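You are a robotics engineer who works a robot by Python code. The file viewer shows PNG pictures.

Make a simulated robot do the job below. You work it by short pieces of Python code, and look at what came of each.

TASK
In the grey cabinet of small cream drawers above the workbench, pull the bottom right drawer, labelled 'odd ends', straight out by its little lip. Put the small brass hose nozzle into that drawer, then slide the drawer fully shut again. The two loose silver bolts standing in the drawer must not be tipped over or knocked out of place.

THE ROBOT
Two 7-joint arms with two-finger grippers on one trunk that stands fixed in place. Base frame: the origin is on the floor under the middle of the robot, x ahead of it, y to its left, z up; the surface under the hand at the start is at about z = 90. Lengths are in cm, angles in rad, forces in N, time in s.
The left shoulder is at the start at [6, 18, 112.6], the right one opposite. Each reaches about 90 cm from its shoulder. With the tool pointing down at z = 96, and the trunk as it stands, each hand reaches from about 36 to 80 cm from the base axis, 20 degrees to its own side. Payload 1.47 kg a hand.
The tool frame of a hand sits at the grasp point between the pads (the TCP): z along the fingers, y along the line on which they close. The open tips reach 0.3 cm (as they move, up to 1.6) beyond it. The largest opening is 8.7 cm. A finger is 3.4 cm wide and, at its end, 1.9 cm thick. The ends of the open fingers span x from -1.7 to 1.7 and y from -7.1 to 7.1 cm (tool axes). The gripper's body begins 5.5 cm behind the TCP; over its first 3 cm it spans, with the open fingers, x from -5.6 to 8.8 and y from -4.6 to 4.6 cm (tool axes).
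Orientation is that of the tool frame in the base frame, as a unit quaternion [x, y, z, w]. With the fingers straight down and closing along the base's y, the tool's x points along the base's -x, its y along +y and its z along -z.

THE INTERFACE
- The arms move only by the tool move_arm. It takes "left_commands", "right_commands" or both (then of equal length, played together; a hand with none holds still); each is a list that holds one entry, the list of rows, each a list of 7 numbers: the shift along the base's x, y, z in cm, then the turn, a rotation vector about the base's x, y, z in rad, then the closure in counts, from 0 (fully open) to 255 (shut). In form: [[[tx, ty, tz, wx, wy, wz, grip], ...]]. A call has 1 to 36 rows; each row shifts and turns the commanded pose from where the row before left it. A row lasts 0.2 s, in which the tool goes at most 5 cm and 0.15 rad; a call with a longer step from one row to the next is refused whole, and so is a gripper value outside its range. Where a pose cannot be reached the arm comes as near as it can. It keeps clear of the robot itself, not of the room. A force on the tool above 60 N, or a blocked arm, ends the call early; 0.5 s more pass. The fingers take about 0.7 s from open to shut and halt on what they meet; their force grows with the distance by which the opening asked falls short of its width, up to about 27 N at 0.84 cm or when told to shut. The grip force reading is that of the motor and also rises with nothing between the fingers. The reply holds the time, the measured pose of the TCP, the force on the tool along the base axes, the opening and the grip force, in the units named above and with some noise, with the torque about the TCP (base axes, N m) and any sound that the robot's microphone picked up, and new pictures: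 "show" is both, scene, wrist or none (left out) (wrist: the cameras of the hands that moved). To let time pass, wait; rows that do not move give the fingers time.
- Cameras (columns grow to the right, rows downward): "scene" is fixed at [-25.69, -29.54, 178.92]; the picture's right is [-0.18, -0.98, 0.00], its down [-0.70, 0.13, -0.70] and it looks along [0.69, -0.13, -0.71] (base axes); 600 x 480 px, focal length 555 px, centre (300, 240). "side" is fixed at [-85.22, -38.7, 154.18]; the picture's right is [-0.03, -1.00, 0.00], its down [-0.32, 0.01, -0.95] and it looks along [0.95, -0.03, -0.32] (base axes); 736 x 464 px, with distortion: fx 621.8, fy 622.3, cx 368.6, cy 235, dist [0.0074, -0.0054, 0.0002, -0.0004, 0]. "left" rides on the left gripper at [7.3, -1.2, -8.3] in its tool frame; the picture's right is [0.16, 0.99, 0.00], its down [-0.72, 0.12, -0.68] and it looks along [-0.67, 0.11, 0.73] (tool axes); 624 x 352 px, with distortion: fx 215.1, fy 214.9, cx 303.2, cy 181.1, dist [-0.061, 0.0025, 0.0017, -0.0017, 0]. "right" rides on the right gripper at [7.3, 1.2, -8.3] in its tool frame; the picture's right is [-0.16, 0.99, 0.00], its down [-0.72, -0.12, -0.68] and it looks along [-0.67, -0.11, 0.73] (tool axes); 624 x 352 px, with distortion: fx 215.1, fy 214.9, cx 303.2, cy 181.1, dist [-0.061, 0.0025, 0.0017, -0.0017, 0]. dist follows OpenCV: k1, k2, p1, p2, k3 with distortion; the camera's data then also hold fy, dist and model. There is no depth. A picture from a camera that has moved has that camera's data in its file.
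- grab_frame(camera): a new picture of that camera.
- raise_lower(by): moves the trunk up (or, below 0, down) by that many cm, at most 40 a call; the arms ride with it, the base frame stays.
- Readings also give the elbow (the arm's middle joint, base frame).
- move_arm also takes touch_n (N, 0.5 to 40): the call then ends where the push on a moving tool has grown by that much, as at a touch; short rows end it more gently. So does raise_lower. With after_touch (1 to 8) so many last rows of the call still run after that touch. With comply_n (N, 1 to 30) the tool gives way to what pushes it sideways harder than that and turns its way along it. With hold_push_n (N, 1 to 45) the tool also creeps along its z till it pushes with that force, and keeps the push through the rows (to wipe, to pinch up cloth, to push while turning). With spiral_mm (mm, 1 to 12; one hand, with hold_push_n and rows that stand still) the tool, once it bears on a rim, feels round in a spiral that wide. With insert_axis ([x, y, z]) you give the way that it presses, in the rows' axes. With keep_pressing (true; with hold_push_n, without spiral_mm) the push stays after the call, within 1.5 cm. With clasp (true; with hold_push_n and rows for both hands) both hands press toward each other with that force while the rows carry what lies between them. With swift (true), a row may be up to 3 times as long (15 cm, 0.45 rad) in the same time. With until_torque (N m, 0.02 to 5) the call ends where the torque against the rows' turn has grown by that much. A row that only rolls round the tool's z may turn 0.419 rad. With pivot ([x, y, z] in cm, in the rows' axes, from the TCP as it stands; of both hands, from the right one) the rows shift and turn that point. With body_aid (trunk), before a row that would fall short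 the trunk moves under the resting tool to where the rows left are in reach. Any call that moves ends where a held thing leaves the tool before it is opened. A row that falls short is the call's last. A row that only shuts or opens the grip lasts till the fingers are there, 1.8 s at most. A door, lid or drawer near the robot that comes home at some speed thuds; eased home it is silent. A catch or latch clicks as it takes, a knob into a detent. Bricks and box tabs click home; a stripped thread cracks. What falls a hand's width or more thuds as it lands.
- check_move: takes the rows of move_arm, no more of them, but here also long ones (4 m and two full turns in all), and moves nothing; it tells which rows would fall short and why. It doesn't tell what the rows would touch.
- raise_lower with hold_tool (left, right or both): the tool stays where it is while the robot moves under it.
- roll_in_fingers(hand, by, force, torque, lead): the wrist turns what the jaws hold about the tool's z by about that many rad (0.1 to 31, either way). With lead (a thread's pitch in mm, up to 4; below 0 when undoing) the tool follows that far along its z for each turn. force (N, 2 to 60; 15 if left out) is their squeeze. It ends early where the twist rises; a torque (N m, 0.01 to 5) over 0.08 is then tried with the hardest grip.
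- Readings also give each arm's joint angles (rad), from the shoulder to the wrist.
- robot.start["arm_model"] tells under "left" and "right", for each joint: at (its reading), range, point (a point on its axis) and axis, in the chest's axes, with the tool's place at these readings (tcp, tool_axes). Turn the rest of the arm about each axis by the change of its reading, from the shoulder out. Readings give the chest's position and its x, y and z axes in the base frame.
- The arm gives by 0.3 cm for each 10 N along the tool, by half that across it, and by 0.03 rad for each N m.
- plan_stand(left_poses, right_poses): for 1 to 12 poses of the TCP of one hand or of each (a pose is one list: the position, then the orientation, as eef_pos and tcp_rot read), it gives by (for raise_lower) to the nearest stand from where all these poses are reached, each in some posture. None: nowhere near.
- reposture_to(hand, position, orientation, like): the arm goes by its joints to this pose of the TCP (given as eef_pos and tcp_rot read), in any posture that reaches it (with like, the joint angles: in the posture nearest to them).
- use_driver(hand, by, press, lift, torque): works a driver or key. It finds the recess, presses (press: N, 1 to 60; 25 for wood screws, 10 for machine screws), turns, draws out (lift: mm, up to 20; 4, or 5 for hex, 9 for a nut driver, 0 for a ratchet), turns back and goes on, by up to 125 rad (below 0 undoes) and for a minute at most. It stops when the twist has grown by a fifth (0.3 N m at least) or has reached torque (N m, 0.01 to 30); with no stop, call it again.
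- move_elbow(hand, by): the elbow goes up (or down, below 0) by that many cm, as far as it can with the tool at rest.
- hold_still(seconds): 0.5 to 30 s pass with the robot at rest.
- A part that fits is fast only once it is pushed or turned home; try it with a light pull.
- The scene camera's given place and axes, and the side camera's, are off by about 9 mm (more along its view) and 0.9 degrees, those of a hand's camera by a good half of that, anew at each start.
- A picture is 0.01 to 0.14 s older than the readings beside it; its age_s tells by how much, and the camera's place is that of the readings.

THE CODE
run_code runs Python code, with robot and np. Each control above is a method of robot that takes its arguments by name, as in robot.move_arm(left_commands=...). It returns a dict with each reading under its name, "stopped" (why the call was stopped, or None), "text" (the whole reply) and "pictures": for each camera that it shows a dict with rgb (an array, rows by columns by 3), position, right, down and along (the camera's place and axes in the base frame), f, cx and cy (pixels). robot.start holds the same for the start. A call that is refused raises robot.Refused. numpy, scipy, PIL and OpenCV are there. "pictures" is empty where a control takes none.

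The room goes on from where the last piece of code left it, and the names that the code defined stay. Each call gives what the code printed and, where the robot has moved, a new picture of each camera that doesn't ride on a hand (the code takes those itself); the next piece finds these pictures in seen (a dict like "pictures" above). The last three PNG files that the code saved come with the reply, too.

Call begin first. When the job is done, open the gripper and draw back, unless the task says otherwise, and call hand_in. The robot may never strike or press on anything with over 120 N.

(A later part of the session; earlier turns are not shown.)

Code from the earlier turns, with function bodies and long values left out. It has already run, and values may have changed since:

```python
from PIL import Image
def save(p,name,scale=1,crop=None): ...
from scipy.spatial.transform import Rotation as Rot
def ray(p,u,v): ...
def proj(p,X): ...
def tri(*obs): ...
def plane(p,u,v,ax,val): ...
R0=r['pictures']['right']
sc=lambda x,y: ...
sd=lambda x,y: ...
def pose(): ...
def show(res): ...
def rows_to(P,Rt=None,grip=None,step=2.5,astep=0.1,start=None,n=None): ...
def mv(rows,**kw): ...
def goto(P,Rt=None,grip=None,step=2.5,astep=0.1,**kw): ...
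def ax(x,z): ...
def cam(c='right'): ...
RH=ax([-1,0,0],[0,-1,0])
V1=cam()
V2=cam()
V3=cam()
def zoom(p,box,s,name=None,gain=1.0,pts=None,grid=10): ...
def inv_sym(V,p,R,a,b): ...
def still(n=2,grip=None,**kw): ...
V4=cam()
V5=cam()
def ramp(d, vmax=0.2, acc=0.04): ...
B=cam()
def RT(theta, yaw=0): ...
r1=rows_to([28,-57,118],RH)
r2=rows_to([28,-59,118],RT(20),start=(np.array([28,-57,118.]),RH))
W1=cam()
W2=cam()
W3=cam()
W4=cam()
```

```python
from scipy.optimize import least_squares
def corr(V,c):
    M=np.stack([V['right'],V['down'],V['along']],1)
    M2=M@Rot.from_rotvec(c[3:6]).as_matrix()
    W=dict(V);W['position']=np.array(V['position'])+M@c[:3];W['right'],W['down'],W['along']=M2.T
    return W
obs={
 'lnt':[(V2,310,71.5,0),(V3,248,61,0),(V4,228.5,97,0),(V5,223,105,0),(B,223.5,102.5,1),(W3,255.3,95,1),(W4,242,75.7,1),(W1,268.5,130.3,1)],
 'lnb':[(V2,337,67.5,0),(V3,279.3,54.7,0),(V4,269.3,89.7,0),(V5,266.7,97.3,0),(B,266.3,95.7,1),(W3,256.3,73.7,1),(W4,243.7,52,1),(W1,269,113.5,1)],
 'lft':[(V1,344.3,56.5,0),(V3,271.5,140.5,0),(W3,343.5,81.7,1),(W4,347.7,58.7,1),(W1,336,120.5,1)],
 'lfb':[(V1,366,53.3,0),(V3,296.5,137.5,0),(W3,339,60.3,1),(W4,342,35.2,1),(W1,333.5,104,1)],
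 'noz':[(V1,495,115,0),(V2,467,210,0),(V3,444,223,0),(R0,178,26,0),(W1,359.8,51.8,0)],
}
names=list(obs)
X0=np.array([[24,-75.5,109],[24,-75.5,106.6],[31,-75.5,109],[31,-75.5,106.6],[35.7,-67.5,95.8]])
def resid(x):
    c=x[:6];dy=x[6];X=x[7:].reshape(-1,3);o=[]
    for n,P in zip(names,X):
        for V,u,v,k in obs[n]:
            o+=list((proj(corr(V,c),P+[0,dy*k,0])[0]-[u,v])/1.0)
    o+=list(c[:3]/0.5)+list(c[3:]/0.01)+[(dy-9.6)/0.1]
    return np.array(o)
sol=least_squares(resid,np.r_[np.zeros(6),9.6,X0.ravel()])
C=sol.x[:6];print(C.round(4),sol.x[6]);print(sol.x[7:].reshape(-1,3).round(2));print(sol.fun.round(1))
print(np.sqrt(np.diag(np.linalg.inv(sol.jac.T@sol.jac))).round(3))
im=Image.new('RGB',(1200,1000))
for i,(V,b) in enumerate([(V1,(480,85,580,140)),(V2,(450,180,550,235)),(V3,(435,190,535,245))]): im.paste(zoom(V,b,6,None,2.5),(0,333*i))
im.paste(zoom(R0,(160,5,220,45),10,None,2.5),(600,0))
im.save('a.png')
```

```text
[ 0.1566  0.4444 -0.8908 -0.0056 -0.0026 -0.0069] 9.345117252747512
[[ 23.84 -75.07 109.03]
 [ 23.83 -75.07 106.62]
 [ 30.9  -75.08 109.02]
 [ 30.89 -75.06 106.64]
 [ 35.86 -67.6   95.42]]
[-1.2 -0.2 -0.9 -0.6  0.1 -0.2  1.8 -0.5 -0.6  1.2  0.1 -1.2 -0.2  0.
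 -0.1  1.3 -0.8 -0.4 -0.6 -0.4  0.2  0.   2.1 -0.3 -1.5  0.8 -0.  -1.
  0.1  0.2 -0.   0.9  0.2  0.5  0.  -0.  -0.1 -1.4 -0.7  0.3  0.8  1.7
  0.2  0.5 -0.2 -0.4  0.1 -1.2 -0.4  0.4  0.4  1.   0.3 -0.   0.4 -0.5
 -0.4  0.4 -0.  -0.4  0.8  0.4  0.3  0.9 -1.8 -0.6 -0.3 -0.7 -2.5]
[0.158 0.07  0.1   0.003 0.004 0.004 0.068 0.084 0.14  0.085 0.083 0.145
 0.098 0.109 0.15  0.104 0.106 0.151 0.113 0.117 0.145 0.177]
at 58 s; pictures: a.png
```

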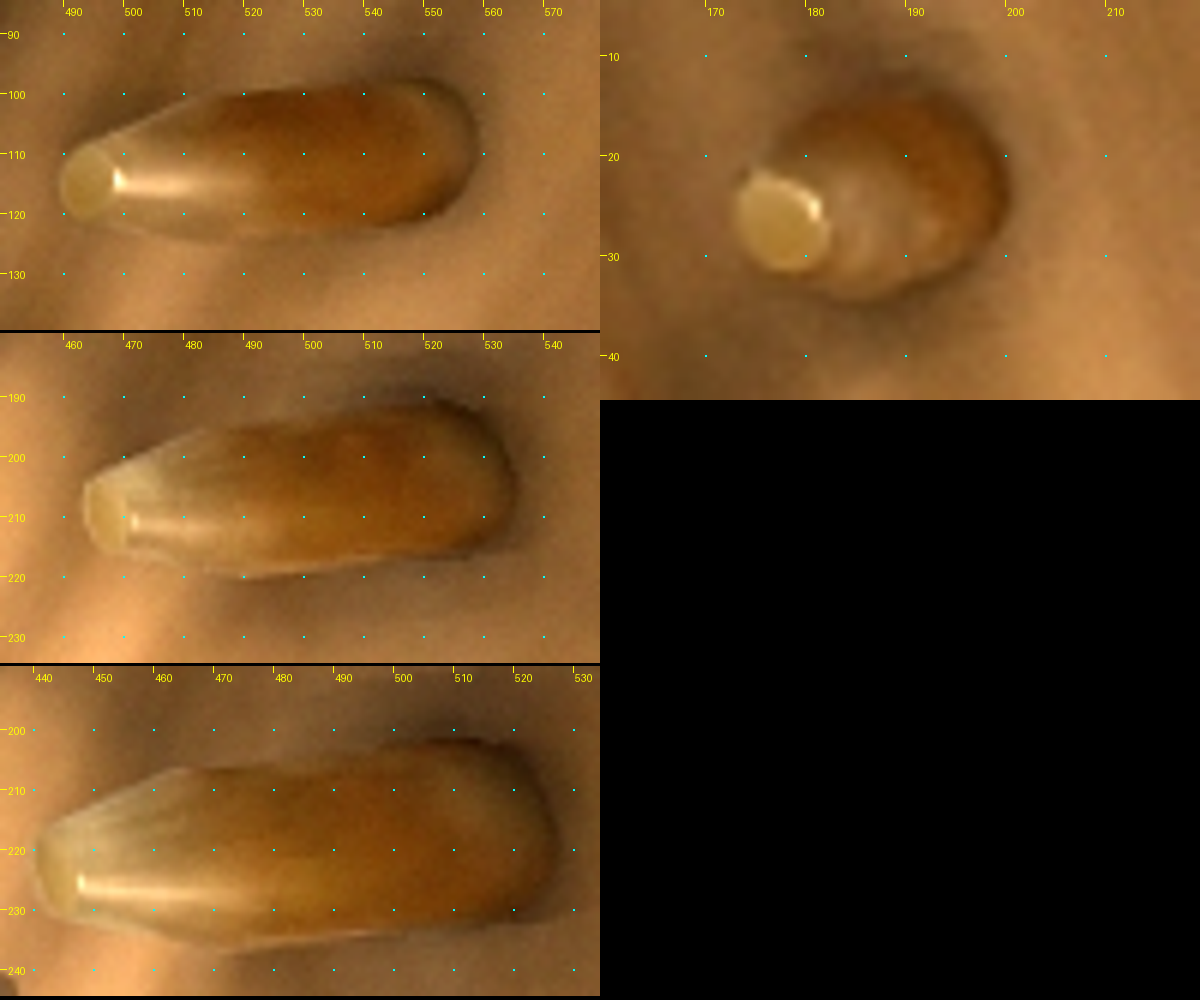

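```python
c=lambda V:corr(V,C)
print('noz top',tri((c(V1),494.3,114.7),(c(V2),467.2,209.5),(c(V3),444.5,223.5),(c(R0),177.8,26.8),(c(W1),359.8,51.8)))
print('noz base',tri((c(V1),549,109.3),(c(V2),525,204),(c(V3),515,217),(c(R0),190.5,22.8),(c(W1),354,31)))
print('bolt1 top',tri((c(W3),293,142),(c(W4),289.3,137),(c(W1),297,165)))
print('bolt2 top',tri((c(W3),323.5,138),(c(W4),322.7,132.5)))
for n,(u,v) in {'b1':(289.3,137),'b2':(322.7,132.5)}.items(): print(n,plane(c(W4),u,v,2,106.7))
for n,(u,v) in {'b1 head':(288.5,121),'b2 head':(321.3,117.5)}.items(): print(n,plane(c(W4),u,v,2,104.4))
print('rim corners',plane(c(W4),223,87,1,-65.7),plane(c(W4),371.3,66,1,-65.7),plane(c(W4),231,32,1,-65.7),plane(c(W4),354,10,1,-65.7))
print('inner rim',plane(c(W4),227.5,90,2,109.8),plane(c(W4),367,69.5,2,109.8))
print('floor edge', plane(c(W4),256.5,86,0,22.85),plane(c(W4),275,128,0,22.85),plane(c(W4),347,73,0,31.9),plane(c(W4),344.5,120,0,31.9))
print('slot ceiling V4',plane(c(V4),187,70,1,-75.3),plane(c(V4),183,71,1,-75.3),plane(c(V4),206.5,75,1,-75.07),plane(c(V4),318.5,52.5,1,-75.07))
print('slot ceiling W4',plane(c(W4),300,159,1,-75.3))
def circ(cx,cy,z,r,n=16): return [[cx+r*np.cos(a),cy+r*np.sin(a),z] for a in np.linspace(0,2*np.pi,n,endpoint=False)]
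N=np.array([35.86,-67.6])
pts=circ(*N,90,1.15)+circ(*N,93.8,1.15)+circ(*N,95.45,.55,8)
im=Image.new('RGB',(1200,1000))
for i,(V,b) in enumerate([(V1,(480,85,580,140)),(V2,(450,180,550,235)),(V3,(435,190,535,245))]): im.paste(zoom(c(V),b,6,None,2.5,pts=pts,grid=0),(0,333*i))
im.paste(zoom(c(R0),(160,5,220,45),10,None,2.5,pts=pts,grid=0),(600,0))
im.paste(zoom(c(W1),(330,10,390,65),10,None,2.5,pts=pts,grid=0),(600,420))
im.save('a.png')
```

```text
noz top (array([ 35.89, -67.65,  95.39]), [0.08, 0.03, 0.07, 0.12, 0.16])
noz base (array([ 36.02, -67.85,  89.59]), [0.12, 0.18, 0.23, 0.46, 0.08])
bolt1 top (array([ 24.29, -80.72, 104.31]), [0.09, 0.03, 0.07])
bolt2 top (array([ 28.9 , -76.67, 106.99]), [0.0, 0.0])
b1 [ 24.92 -77.15 106.7 ]
b2 [ 28.91 -77.1  106.7 ]
b1 head [ 24.91 -77.09 104.4 ]
b2 head [ 28.95 -77.26 104.4 ]
rim corners [ 22.59 -65.7  109.82] [ 32.27 -65.7  109.99] [ 22.61 -65.7  103.89] [ 32.21 -65.7  103.88]
inner rim [ 22.75 -66.03 109.8 ] [ 32.09 -66.1  109.8 ]
floor edge [ 22.85 -71.17 104.2 ] [ 22.85 -78.43 104.16] [ 31.9  -71.55 103.88] [ 31.9  -78.99 103.91]
slot ceiling V4 [ 22.1  -75.3  110.82] [ 22.11 -75.3  111.06] [ 22.49 -75.07 109.77] [ 22.38 -75.07 103.73]
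slot ceiling W4 [ 26.27 -75.3  110.8 ]
at 58 s; pictures: a.png
```

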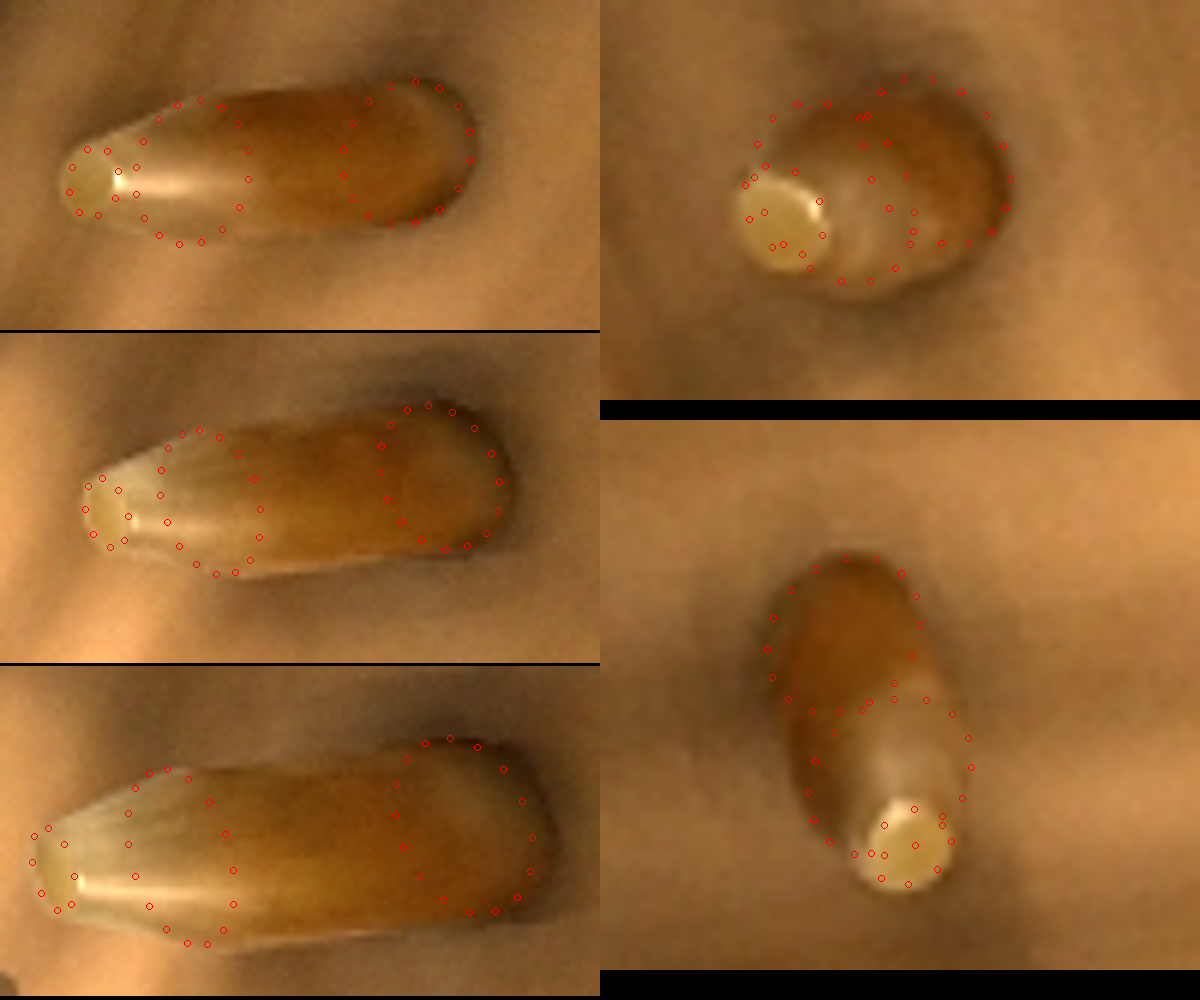

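```python
def toolplane(V,u,v,xt=1.7):
    # ray in tool frame, from nominal mount + fitted correction
    Vt=dict(V);Vt['position']=np.array([7.35,1.22,-8.28]);
    R0_=Rot.from_quat([0.001,1,0,0]).inv()
    Vt['right'],Vt['down'],Vt['along']=[R0_.apply(R0[k]) for k in('right','down','along')]
    Vt['position']=R0_.apply(R0['position']-np.array([42.63,-51.04,121.61]))
    return plane(corr(Vt,C),u,v,0,xt)
print('w2.09 right');
for uv in [(318,135),(325,137),(343,123),(363,124),(368,130),(371,131.5),(378,138),(386,143),(395,153),(401,160),(410,173),(424,192),(426,212),(436,228),(340,157),(355,191)]: print(uv,toolplane(V4,*uv))
print('w2.09 left')
for uv in [(283,141),(275,144),(238,141),(234,148),(228,150),(225,158),(217,164),(210,176),(204,183),(196,197),(186,216),(183,233),(246,202)]: print(uv,toolplane(V4,*uv))
print('w3.07 right')
for uv in [(373,123.5),(378,130),(381,132),(387,138),(394,143.5),(403,155),(408,160),(415,174),(427,195),(428,215)]: print(uv,toolplane(V3,*uv))
zoom(V3,(320,110,450,250),7,'a.png',2.0)
zoom(V4,(320,110,450,250),7,'b.png',2.0)
```

```text
w2.09 right
(318, 135) [1.7  1.23 0.39]
(325, 137) [1.7  1.57 0.12]
(343, 123) [1.7  2.62 1.3 ]
(363, 124) [1.7  3.62 0.93]
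(368, 130) [1.7  3.74 0.28]
(371, 131.5) [1.7  3.85 0.11]
(378, 138) [ 1.7   4.03 -0.53]
(386, 143) [ 1.7   4.27 -1.  ]
(395, 153) [ 1.7   4.44 -1.81]
(401, 160) [ 1.7   4.53 -2.31]
(410, 173) [ 1.7   4.6  -3.13]
(424, 192) [ 1.7   4.73 -4.15]
(426, 212) [ 1.7   4.47 -5.  ]
(436, 228) [ 1.7   4.53 -5.62]
(340, 157) [ 1.7   2.11 -1.65]
(355, 191) [ 1.7   2.4  -3.77]
w2.09 left
(283, 141) [ 1.7  -0.6   0.25]
(275, 144) [ 1.7  -1.    0.06]
(238, 141) [ 1.7  -3.19  0.87]
(234, 148) [ 1.7  -3.26  0.2 ]
(228, 150) [ 1.7  -3.56  0.09]
(225, 158) [ 1.7  -3.53 -0.62]
(217, 164) [ 1.7  -3.82 -1.04]
(210, 176) [ 1.7  -3.89 -1.92]
(204, 183) [ 1.7  -4.03 -2.37]
(196, 197) [ 1.7  -4.09 -3.21]
(186, 216) [ 1.7  -4.12 -4.21]
(183, 233) [ 1.7 -3.9 -5. ]
(246, 202) [ 1.7  -1.75 -3.78]
w3.07 right
(373, 123.5) [1.7  4.12 0.86]
(378, 130) [1.7  4.21 0.17]
(381, 132) [ 1.7   4.3  -0.04]
(387, 138) [ 1.7   4.43 -0.61]
(394, 143.5) [ 1.7   4.6  -1.11]
(403, 155) [ 1.7   4.71 -2.  ]
(408, 160) [ 1.7   4.79 -2.36]
(415, 174) [ 1.7   4.76 -3.21]
(427, 195) [ 1.7   4.78 -4.3 ]
(428, 215) [ 1.7   4.48 -5.12]
at 58 s; pictures: a.png, b.png
```

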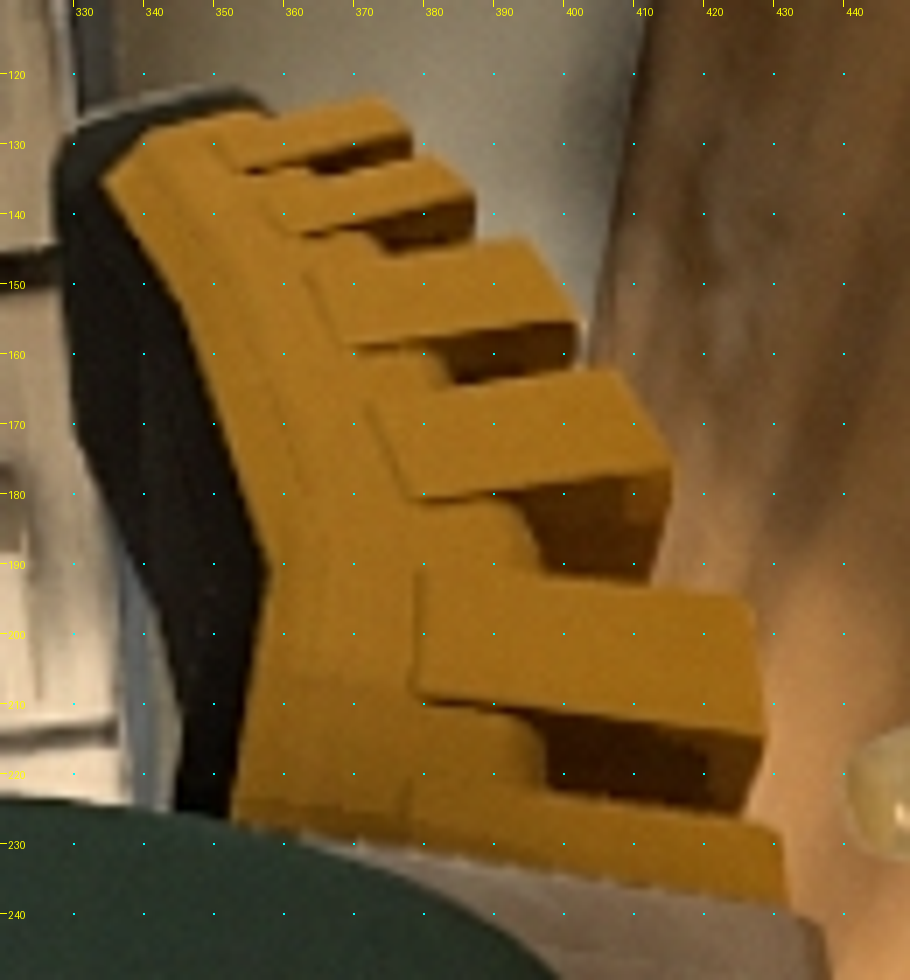

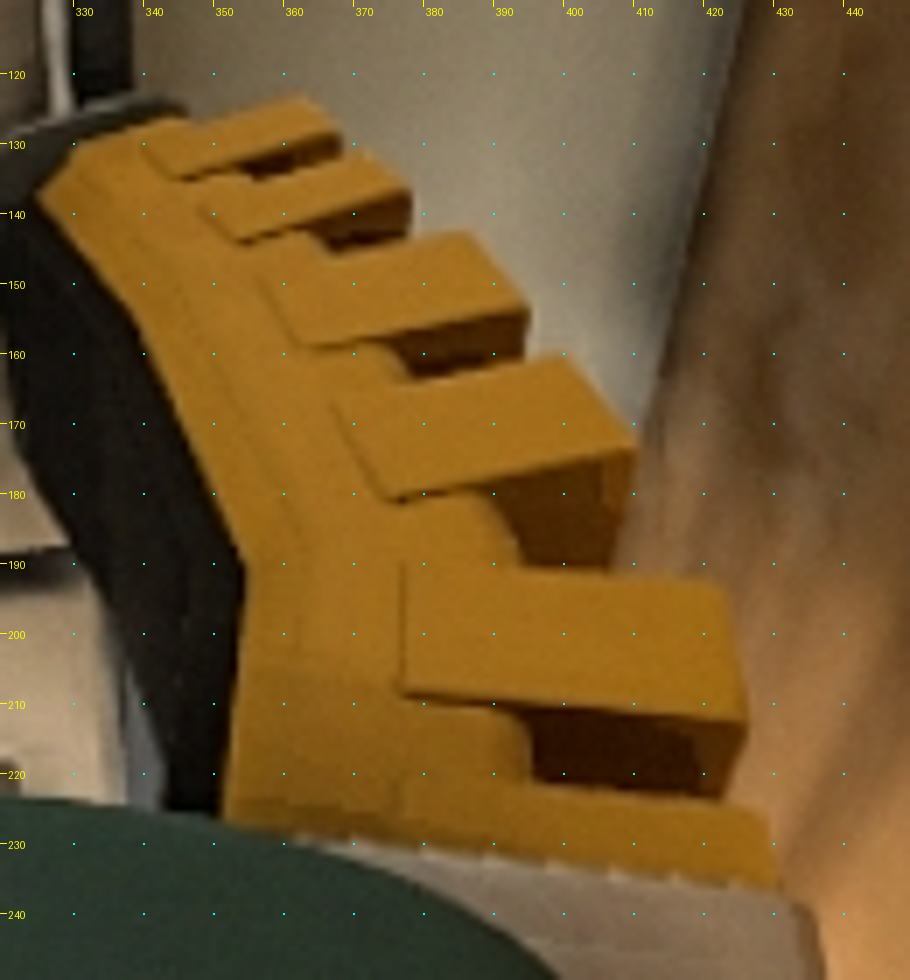

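```python
Rq=Rot.from_quat([0.001,1,0,0]).inv()
VT=dict(R0);VT['right'],VT['down'],VT['along']=[Rq.apply(R0[k]) for k in('right','down','along')];VT['position']=np.array([7.3,1.2,-8.3])
def pl(p,u,v,a,val):
    o,d=ray(p,u,v);return o+d*(val-o[a])/d[a]
pairs=[((325,137),(275,144)),((363,124),(238,141)),((368,130),(234,148)),((378,138),(225,158)),((395,153),(210,176)),((410,173),(196,197)),((355,191),(246,202))]
def resid2(x):
    o=list(resid(x));V=corr(VT,x[:6])
    for a,b in pairs:
        A_=pl(V,*a,0,1.7);B_=pl(V,*b,0,1.7);o+=[(A_[1]+B_[1])/2/0.06,(A_[2]-B_[2])/0.15]
    return np.array(o)
sol=least_squares(resid2,sol.x);C=sol.x[:6];print(C.round(4),sol.x[6]);print(sol.x[7:].reshape(-1,3).round(2));print(sol.fun.round(1))
print('inner rim',plane(c(W4),227.5,90,2,109.85),plane(c(W4),367,69.5,2,109.85))
print('inner rim',plane(c(W3),244,107,2,109.85),plane(c(W3),360,90,2,109.85))
print('outer',plane(c(W4),223,87,2,109.85),plane(c(W4),371.3,66,2,109.85))
zoom(seen['side'],(410,130,560,310),6,'a.png',1.6)
RP=RT(25,-20);zt=RP.apply([0,0,1])
G=np.array([35.9,-67.65,93.1])-0.7*zt
print(G,zt)
P1=np.array([30,-58,118.]);P2=np.array([40,-55,112.]);P3=G-7*zt
s=pose();ra=rows_to(P1,RT(25));rb=rows_to(P2,RP,start=(P1,RT(25)));rc=rows_to(P3,RP,start=(P2,RP));rd=rows_to(G,RP,start=(P3,RP))
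print(P3,robot.check_move(right_commands=[ra+rb+rc+rd])['text'])
```

```text
[-0.1137  0.493  -0.9708 -0.0035  0.0014 -0.0025] 9.33515278649388
[[ 23.72 -74.86 109.16]
 [ 23.72 -74.86 106.78]
 [ 30.74 -74.9  109.15]
 [ 30.73 -74.87 106.78]
 [ 35.77 -67.44  95.63]]
[-1.1 -0.3 -1.1 -0.7  0.1 -0.1  1.9 -0.3 -0.5  1.3  0.  -1.1 -0.2 -0.1
 -0.2  1.5 -0.9 -0.5 -0.9 -0.5  0.3  0.1  2.4 -0.2 -1.4  0.9 -0.2 -0.8
 -0.   0.1 -0.2  1.2  0.1 -0.   0.  -0.  -0.  -1.4 -0.4  0.1  0.7  1.8
  0.1  0.1 -0.2 -0.4  0.2 -1.2 -0.1  0.2  0.3  1.1 -0.3 -0.3  0.5 -0.6
 -0.1  0.5  0.7 -0.5  0.8  0.7 -0.2  1.  -1.9 -0.4  0.1 -0.3 -2.6  0.6
  0.3 -0.6  0.1 -0.1  0.2 -0.   0.3  0.1  0.4 -0.2  0.2  0.9 -0.1]
inner rim [ 22.59 -65.9  109.85] [ 31.92 -66.   109.85]
inner rim [ 22.6  -66.03 109.85] [ 31.93 -66.09 109.85]
outer [ 22.42 -65.59 109.85] [ 32.16 -65.77 109.85]
[ 36.00118077 -67.37200812  93.73441545] [-0.14454396 -0.39713126 -0.90630779]
[ 37.01298848 -64.59208928 100.07856996] every row is in reach
at 58 s; pictures: scene, side, a.png
```

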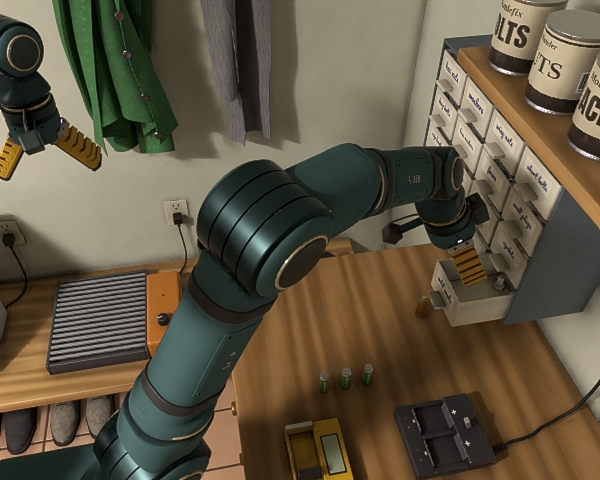

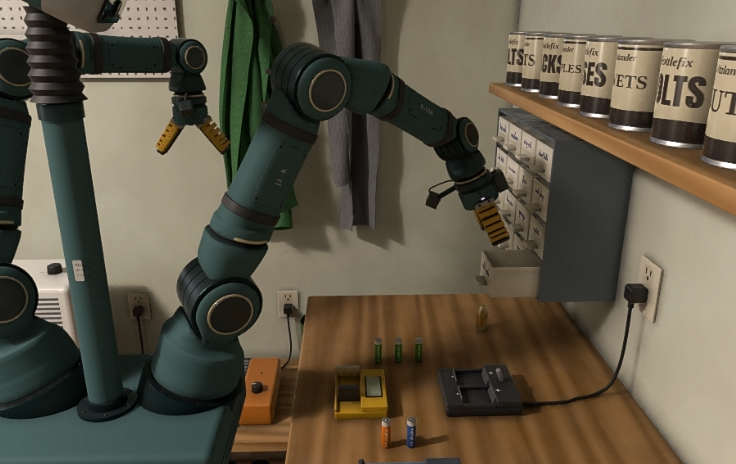

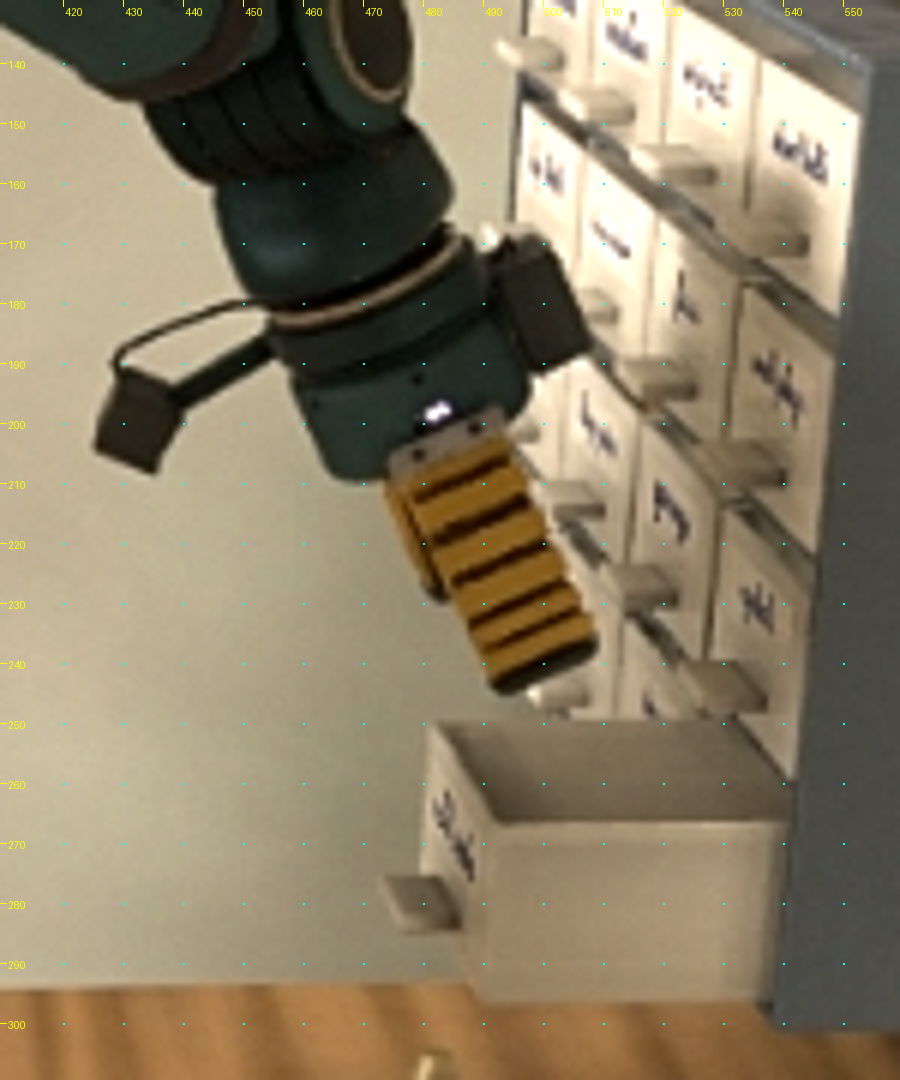

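```python
goto(P1,RT(25),grip=135)
goto(P2,RP)
goto([38.5,-60,102],RP,step=2);still(2)
N1=cam();zoom(c(N1),(200,0,420,240),4,'a.png',2,pts=circ(35.8,-67.5,90,1.15)+circ(35.8,-67.5,95.55,.55,8))
goto(P3,RP,step=1.2);still(2)
N2=cam();zoom(c(N2),(200,0,420,240),4,'b.png',2,pts=circ(35.8,-67.5,90,1.15)+circ(35.8,-67.5,95.55,.55,8))
```

```text
t 59.0 stop: None | pos [29.91, -57.88, 117.94] rot [0.692, 0.689, -0.154, 0.153] F [-0.1, 0.6, -0.8] T [0.0, -0.03, 0.0] w 4.3 gf 4.3 elbow [6.15, -28.94, 147.62] q [1.068, -0.138, 0.291, 1.937, -0.682, 0.864, 1.136]
{"right joints allow a turn about the tool's z of": [1.92, -4.189]}
t 60.4 stop: None | pos [40.49, -55.24, 111.8] rot [0.8, 0.56, -0.177, 0.125] F [0.3, -0.5, -0.2] T [-0.02, 0.03, 0.01] w 4.3 gf 4.5 elbow [13.92, -37.06, 142.59] q [0.901, 0.208, 0.426, 1.763, -0.937, 1.136, 1.852]
{"right joints allow a turn about the tool's z of": [1.047, -4.887]}
t 62.1 stop: None | pos [38.32, -59.86, 102.2] rot [0.8, 0.56, -0.176, 0.125] F [0.0, 0.5, 0.2] T [0.0, 0.0, 0.0] w 4.3 gf 4.0 elbow [15.62, -41.03, 138.87] q [0.993, 0.353, 0.36, 1.798, -1.084, 0.935, 1.923]
{"right joints allow a turn about the tool's z of": [1.047, -5.061]}
t 62.6 stop: None | pos [38.32, -59.85, 102.23] rot [0.8, 0.56, -0.176, 0.125] F [-0.3, -0.4, -1.1] T [0.01, 0.0, 0.0] w 4.3 gf 4.0 elbow [15.62, -41.03, 138.87] q [0.993, 0.353, 0.36, 1.798, -1.084, 0.935, 1.923]
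{"right joints allow a turn about the tool's z of": [1.047, -5.061]}
t 64.0 stop: None | pos [36.94, -64.54, 99.82] rot [0.8, 0.56, -0.176, 0.125] F [-0.3, -0.1, -0.2] T [0.01, -0.01, 0.0] w 4.3 gf 4.8 elbow [15.99, -42.9, 137.05] q [1.045, 0.421, 0.318, 1.705, -1.086, 0.88, 1.836]
{"right joints allow a turn about the tool's z of": [1.222, -4.887]}
t 64.5 stop: None | pos [36.95, -64.5, 99.83] rot [0.8, 0.56, -0.176, 0.125] F [-0.4, 0.0, -0.8] T [-0.02, 0.0, -0.01] w 4.3 gf 4.4 elbow [15.99, -42.9, 137.05] q [1.045, 0.421, 0.316, 1.707, -1.087, 0.878, 1.838]
{"right joints allow a turn about the tool's z of": [1.222, -4.887]}
at 65 s; pictures: scene, side, a.png, b.png
```

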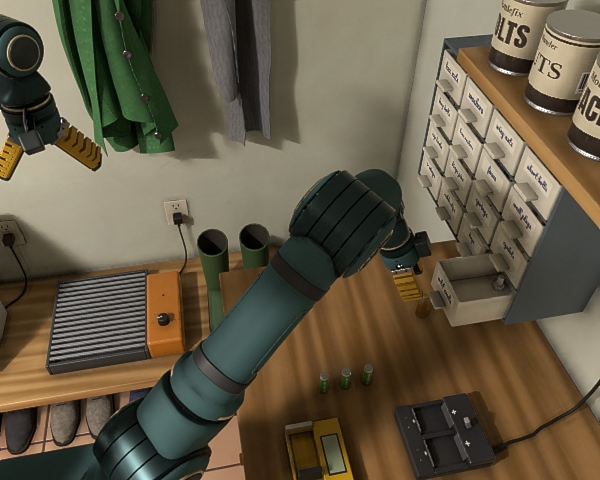

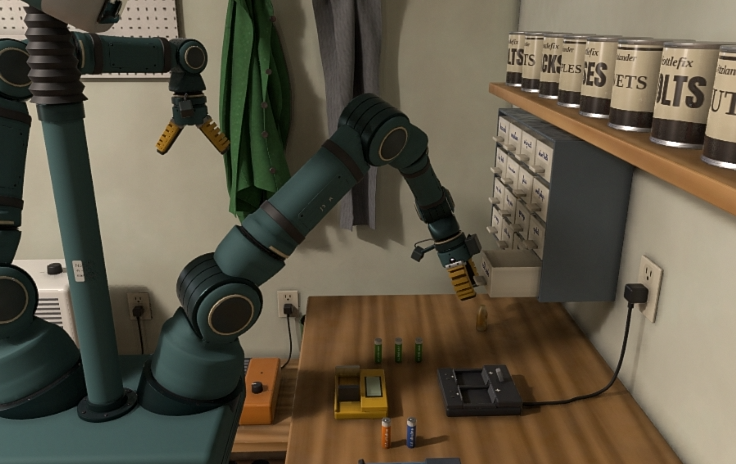

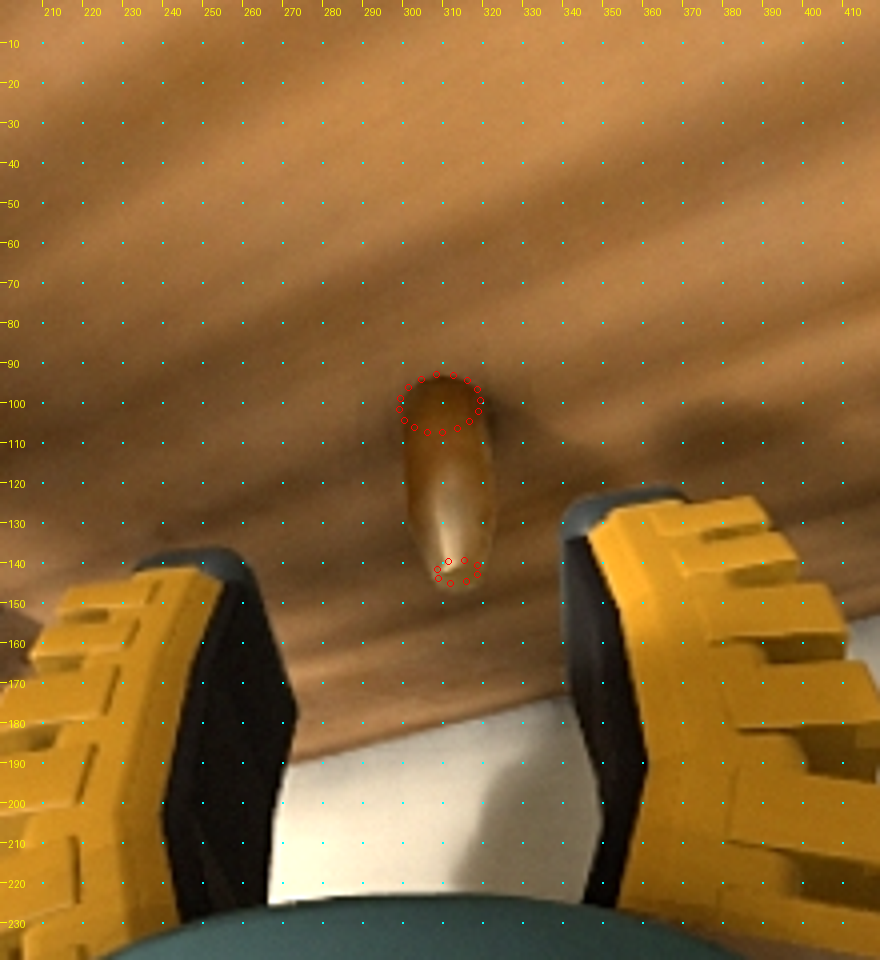

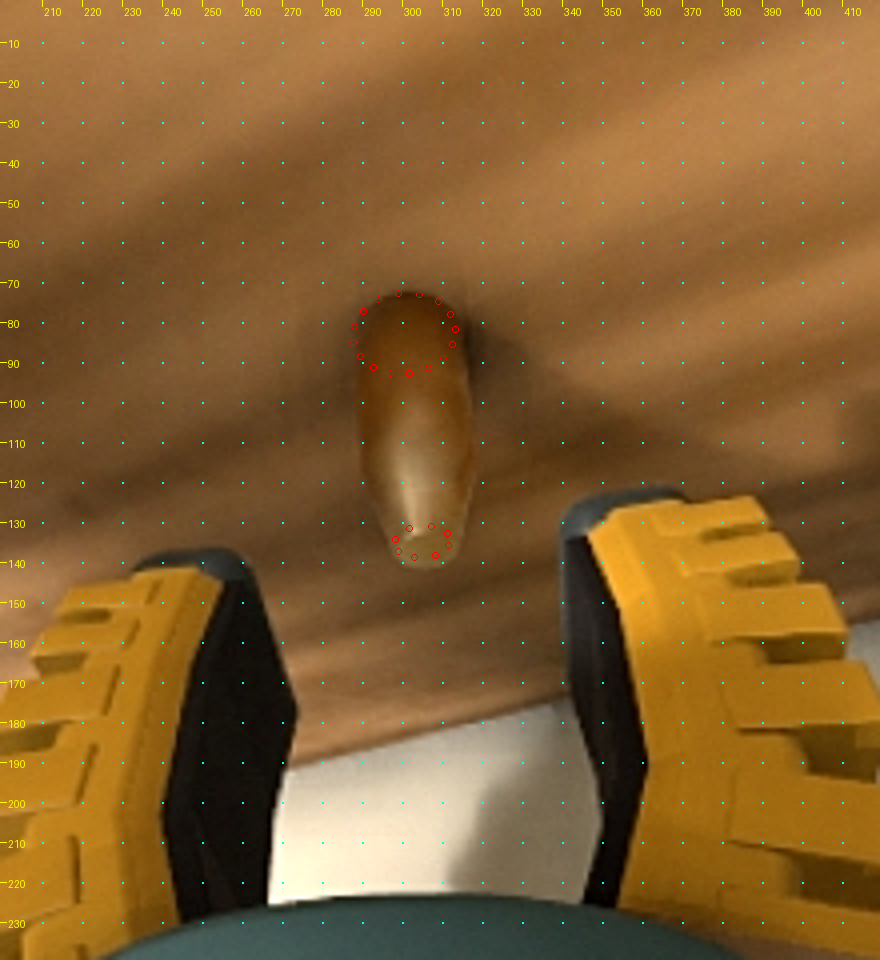

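```python
G=np.array([35.83,-67.5,93.15])-0.7*zt
goto(G,RP,step=0.5,touch_n=4);still(2)
N3=cam();zoom(c(N3),(200,40,420,260),4,'a.png',2,pts=circ(35.8,-67.5,90,1.15)+circ(35.8,-67.5,95.55,.55,8))
zoom(cam('side'),(430,230,550,340),8,'b.png',1.6)
zoom(cam('scene'),(380,240,500,340),8,'c.png',1.6)
```

```text
t 67.8 stop: None | pos [36.05, -67.24, 93.84] rot [0.799, 0.561, -0.179, 0.122] F [-0.9, -0.6, 0.2] T [0.01, 0.0, -0.02] w 4.3 gf 4.2 elbow [17.2, -45.9, 133.32] q [1.082, 0.55, 0.283, 1.651, -1.175, 0.806, 1.874]
{"right joints allow a turn about the tool's z of": [1.222, -4.887]}
t 68.2 stop: None | pos [36.05, -67.23, 93.86] rot [0.799, 0.561, -0.179, 0.122] F [-0.1, -0.1, 0.0] T [-0.01, -0.01, 0.01] w 4.3 gf 4.4 elbow [17.14, -45.9, 133.6] q [1.082, 0.55, 0.283, 1.651, -1.175, 0.805, 1.874]
{"right joints allow a turn about the tool's z of": [1.222, -4.887]}
at 68 s; pictures: scene, side, a.png, b.png, c.png
```

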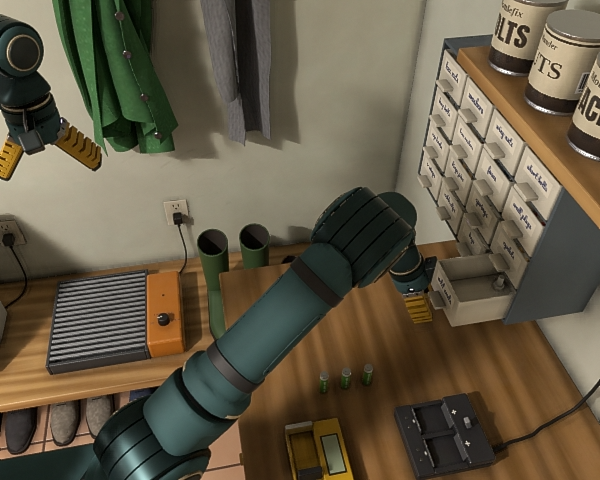

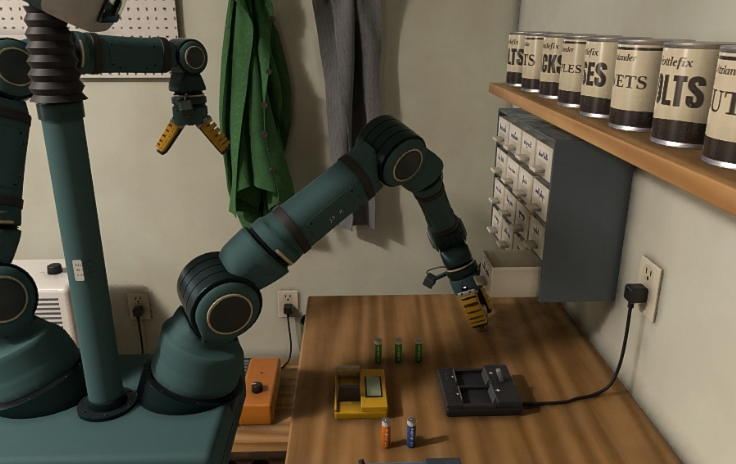

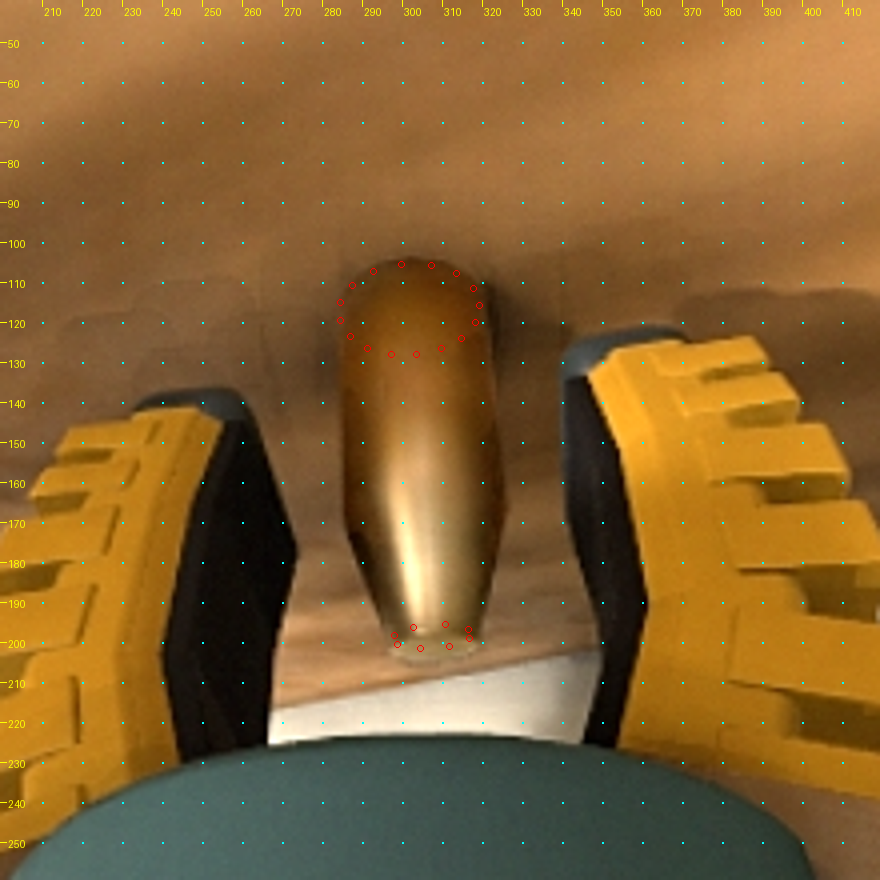

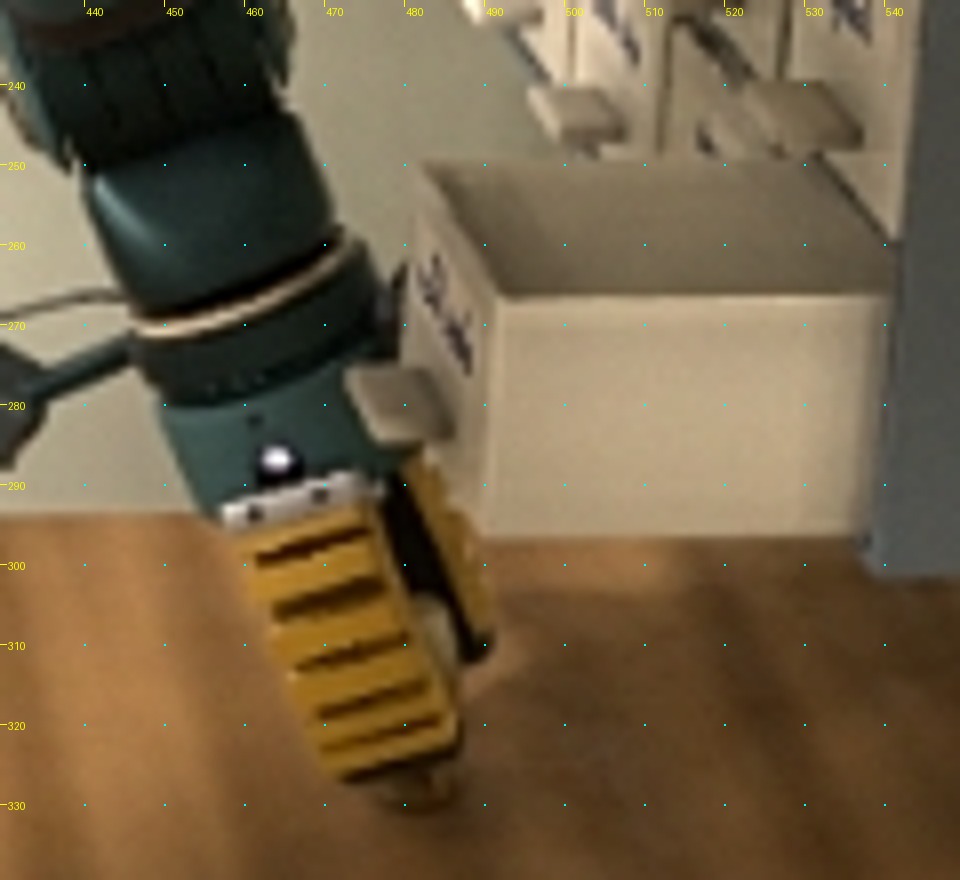

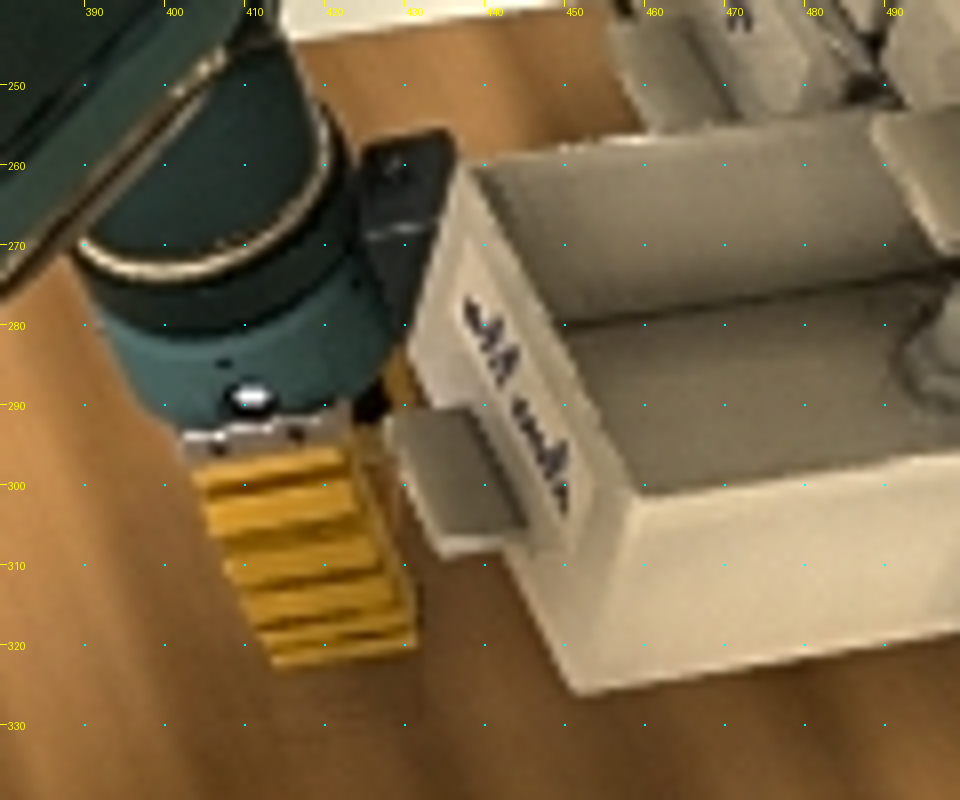

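```python
still(3,grip=180)
still(3,grip=195)
still(4,grip=222)
Gp,GR=pose()
N4=cam();zoom(c(N4),(200,40,420,260),4,'a.png',2)
```

```text
t 69.4 stop: None | pos [35.85, -67.12, 93.81] rot [0.799, 0.561, -0.179, 0.122] F [-0.5, 0.0, -0.6] T [0.0, 0.0, 0.01] w 2.76 gf 3.4 elbow [17.39, -45.79, 133.55] q [1.084, 0.548, 0.283, 1.655, -1.176, 0.803, 1.876]
{"right joints allow a turn about the tool's z of": [1.222, -4.887]}
t 70.6 stop: None | pos [35.85, -67.11, 93.81] rot [0.799, 0.561, -0.179, 0.122] F [-0.8, 0.1, 0.8] T [0.01, 0.01, -0.03] w 2.22 gf 5.0 elbow [17.39, -45.79, 133.55] q [1.084, 0.548, 0.283, 1.655, -1.176, 0.803, 1.876]
{"right joints allow a turn about the tool's z of": [1.222, -4.887]}
t 72.2 stop: None | pos [35.95, -67.18, 93.95] rot [0.799, 0.562, -0.178, 0.122] F [0.5, 0.0, 0.4] T [-0.01, -0.01, -0.02] w 1.8 gf 16.7 elbow [17.31, -45.74, 133.77] q [1.082, 0.546, 0.283, 1.655, -1.176, 0.803, 1.876]
{"right joints allow a turn about the tool's z of": [1.222, -4.887]}
at 72 s; pictures: scene, side, a.png
```

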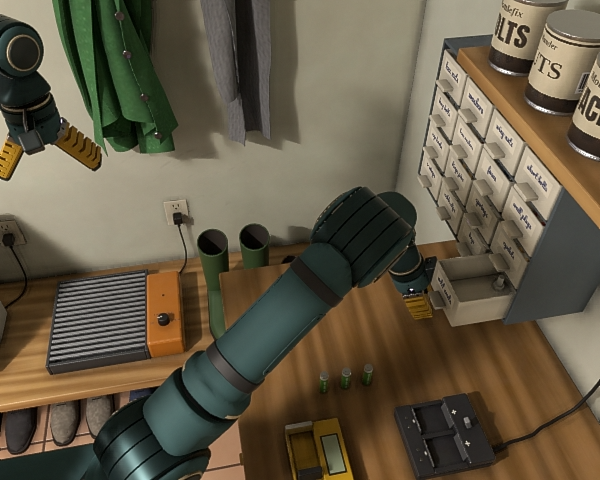

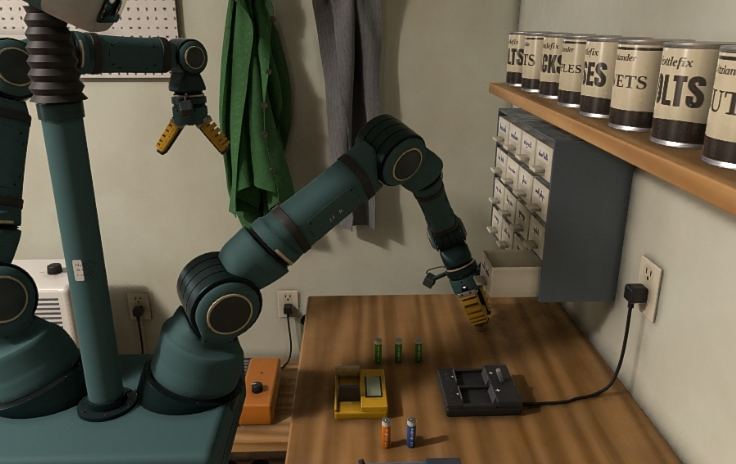

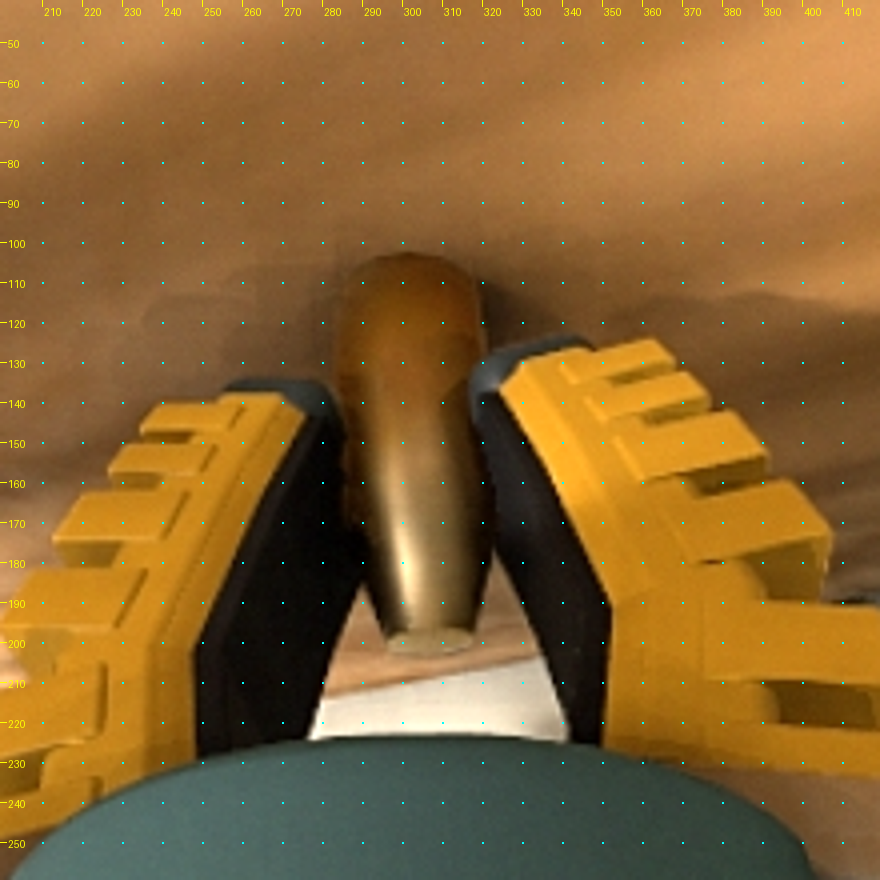

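```python
mv(ramp(-2*zt,0.5,0.15),touch_n=5);still(3)
N5=cam();zoom(c(N5),(200,40,420,260),4,'a.png',2)
goto([39,-59,101],RP,step=1.2);still(2)
N6=cam();zoom(c(N6),(200,40,420,260),4,'b.png',2)
zoom(cam('side'),(400,230,520,340),8,'c.png',1.6)
```

```text
t 73.9 stop: None | pos [36.13, -66.4, 95.78] rot [0.799, 0.562, -0.178, 0.122] F [0.5, -0.1, -1.5] T [0.0, -0.01, 0.04] w 1.79 gf 15.8 elbow [16.91, -45.02, 134.67] q [1.072, 0.508, 0.29, 1.672, -1.148, 0.826, 1.862]
{"right joints allow a turn about the tool's z of": [1.222, -4.887]}
t 74.6 stop: None | pos [36.14, -66.42, 95.77] rot [0.799, 0.562, -0.178, 0.122] F [0.2, 0.9, -0.1] T [0.0, 0.02, -0.02] w 1.79 gf 15.8 elbow [16.91, -45.02, 134.67] q [1.072, 0.508, 0.29, 1.672, -1.148, 0.826, 1.862]
{"right joints allow a turn about the tool's z of": [1.222, -4.887]}
t 77.0 stop: None | pos [39.14, -59.01, 101.1] rot [0.799, 0.561, -0.178, 0.123] F [-0.2, 0.2, -0.1] T [-0.01, 0.01, 0.0] w 1.74 gf 17.7 elbow [16.74, -41.29, 138.59] q [0.939, 0.379, 0.321, 1.801, -1.1, 0.934, 1.967]
{"right joints allow a turn about the tool's z of": [1.047, -5.061]}
t 77.5 stop: None | pos [39.14, -59.01, 101.09] rot [0.799, 0.561, -0.178, 0.123] F [0.1, -0.1, -0.3] T [0.0, 0.01, -0.01] w 1.74 gf 17.7 elbow [16.74, -41.29, 138.59] q [0.939, 0.379, 0.321, 1.801, -1.1, 0.934, 1.967]
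{"right joints allow a turn about the tool's z of": [1.047, -5.061]}
at 78 s; pictures: scene, side, a.png, b.png, c.png
```

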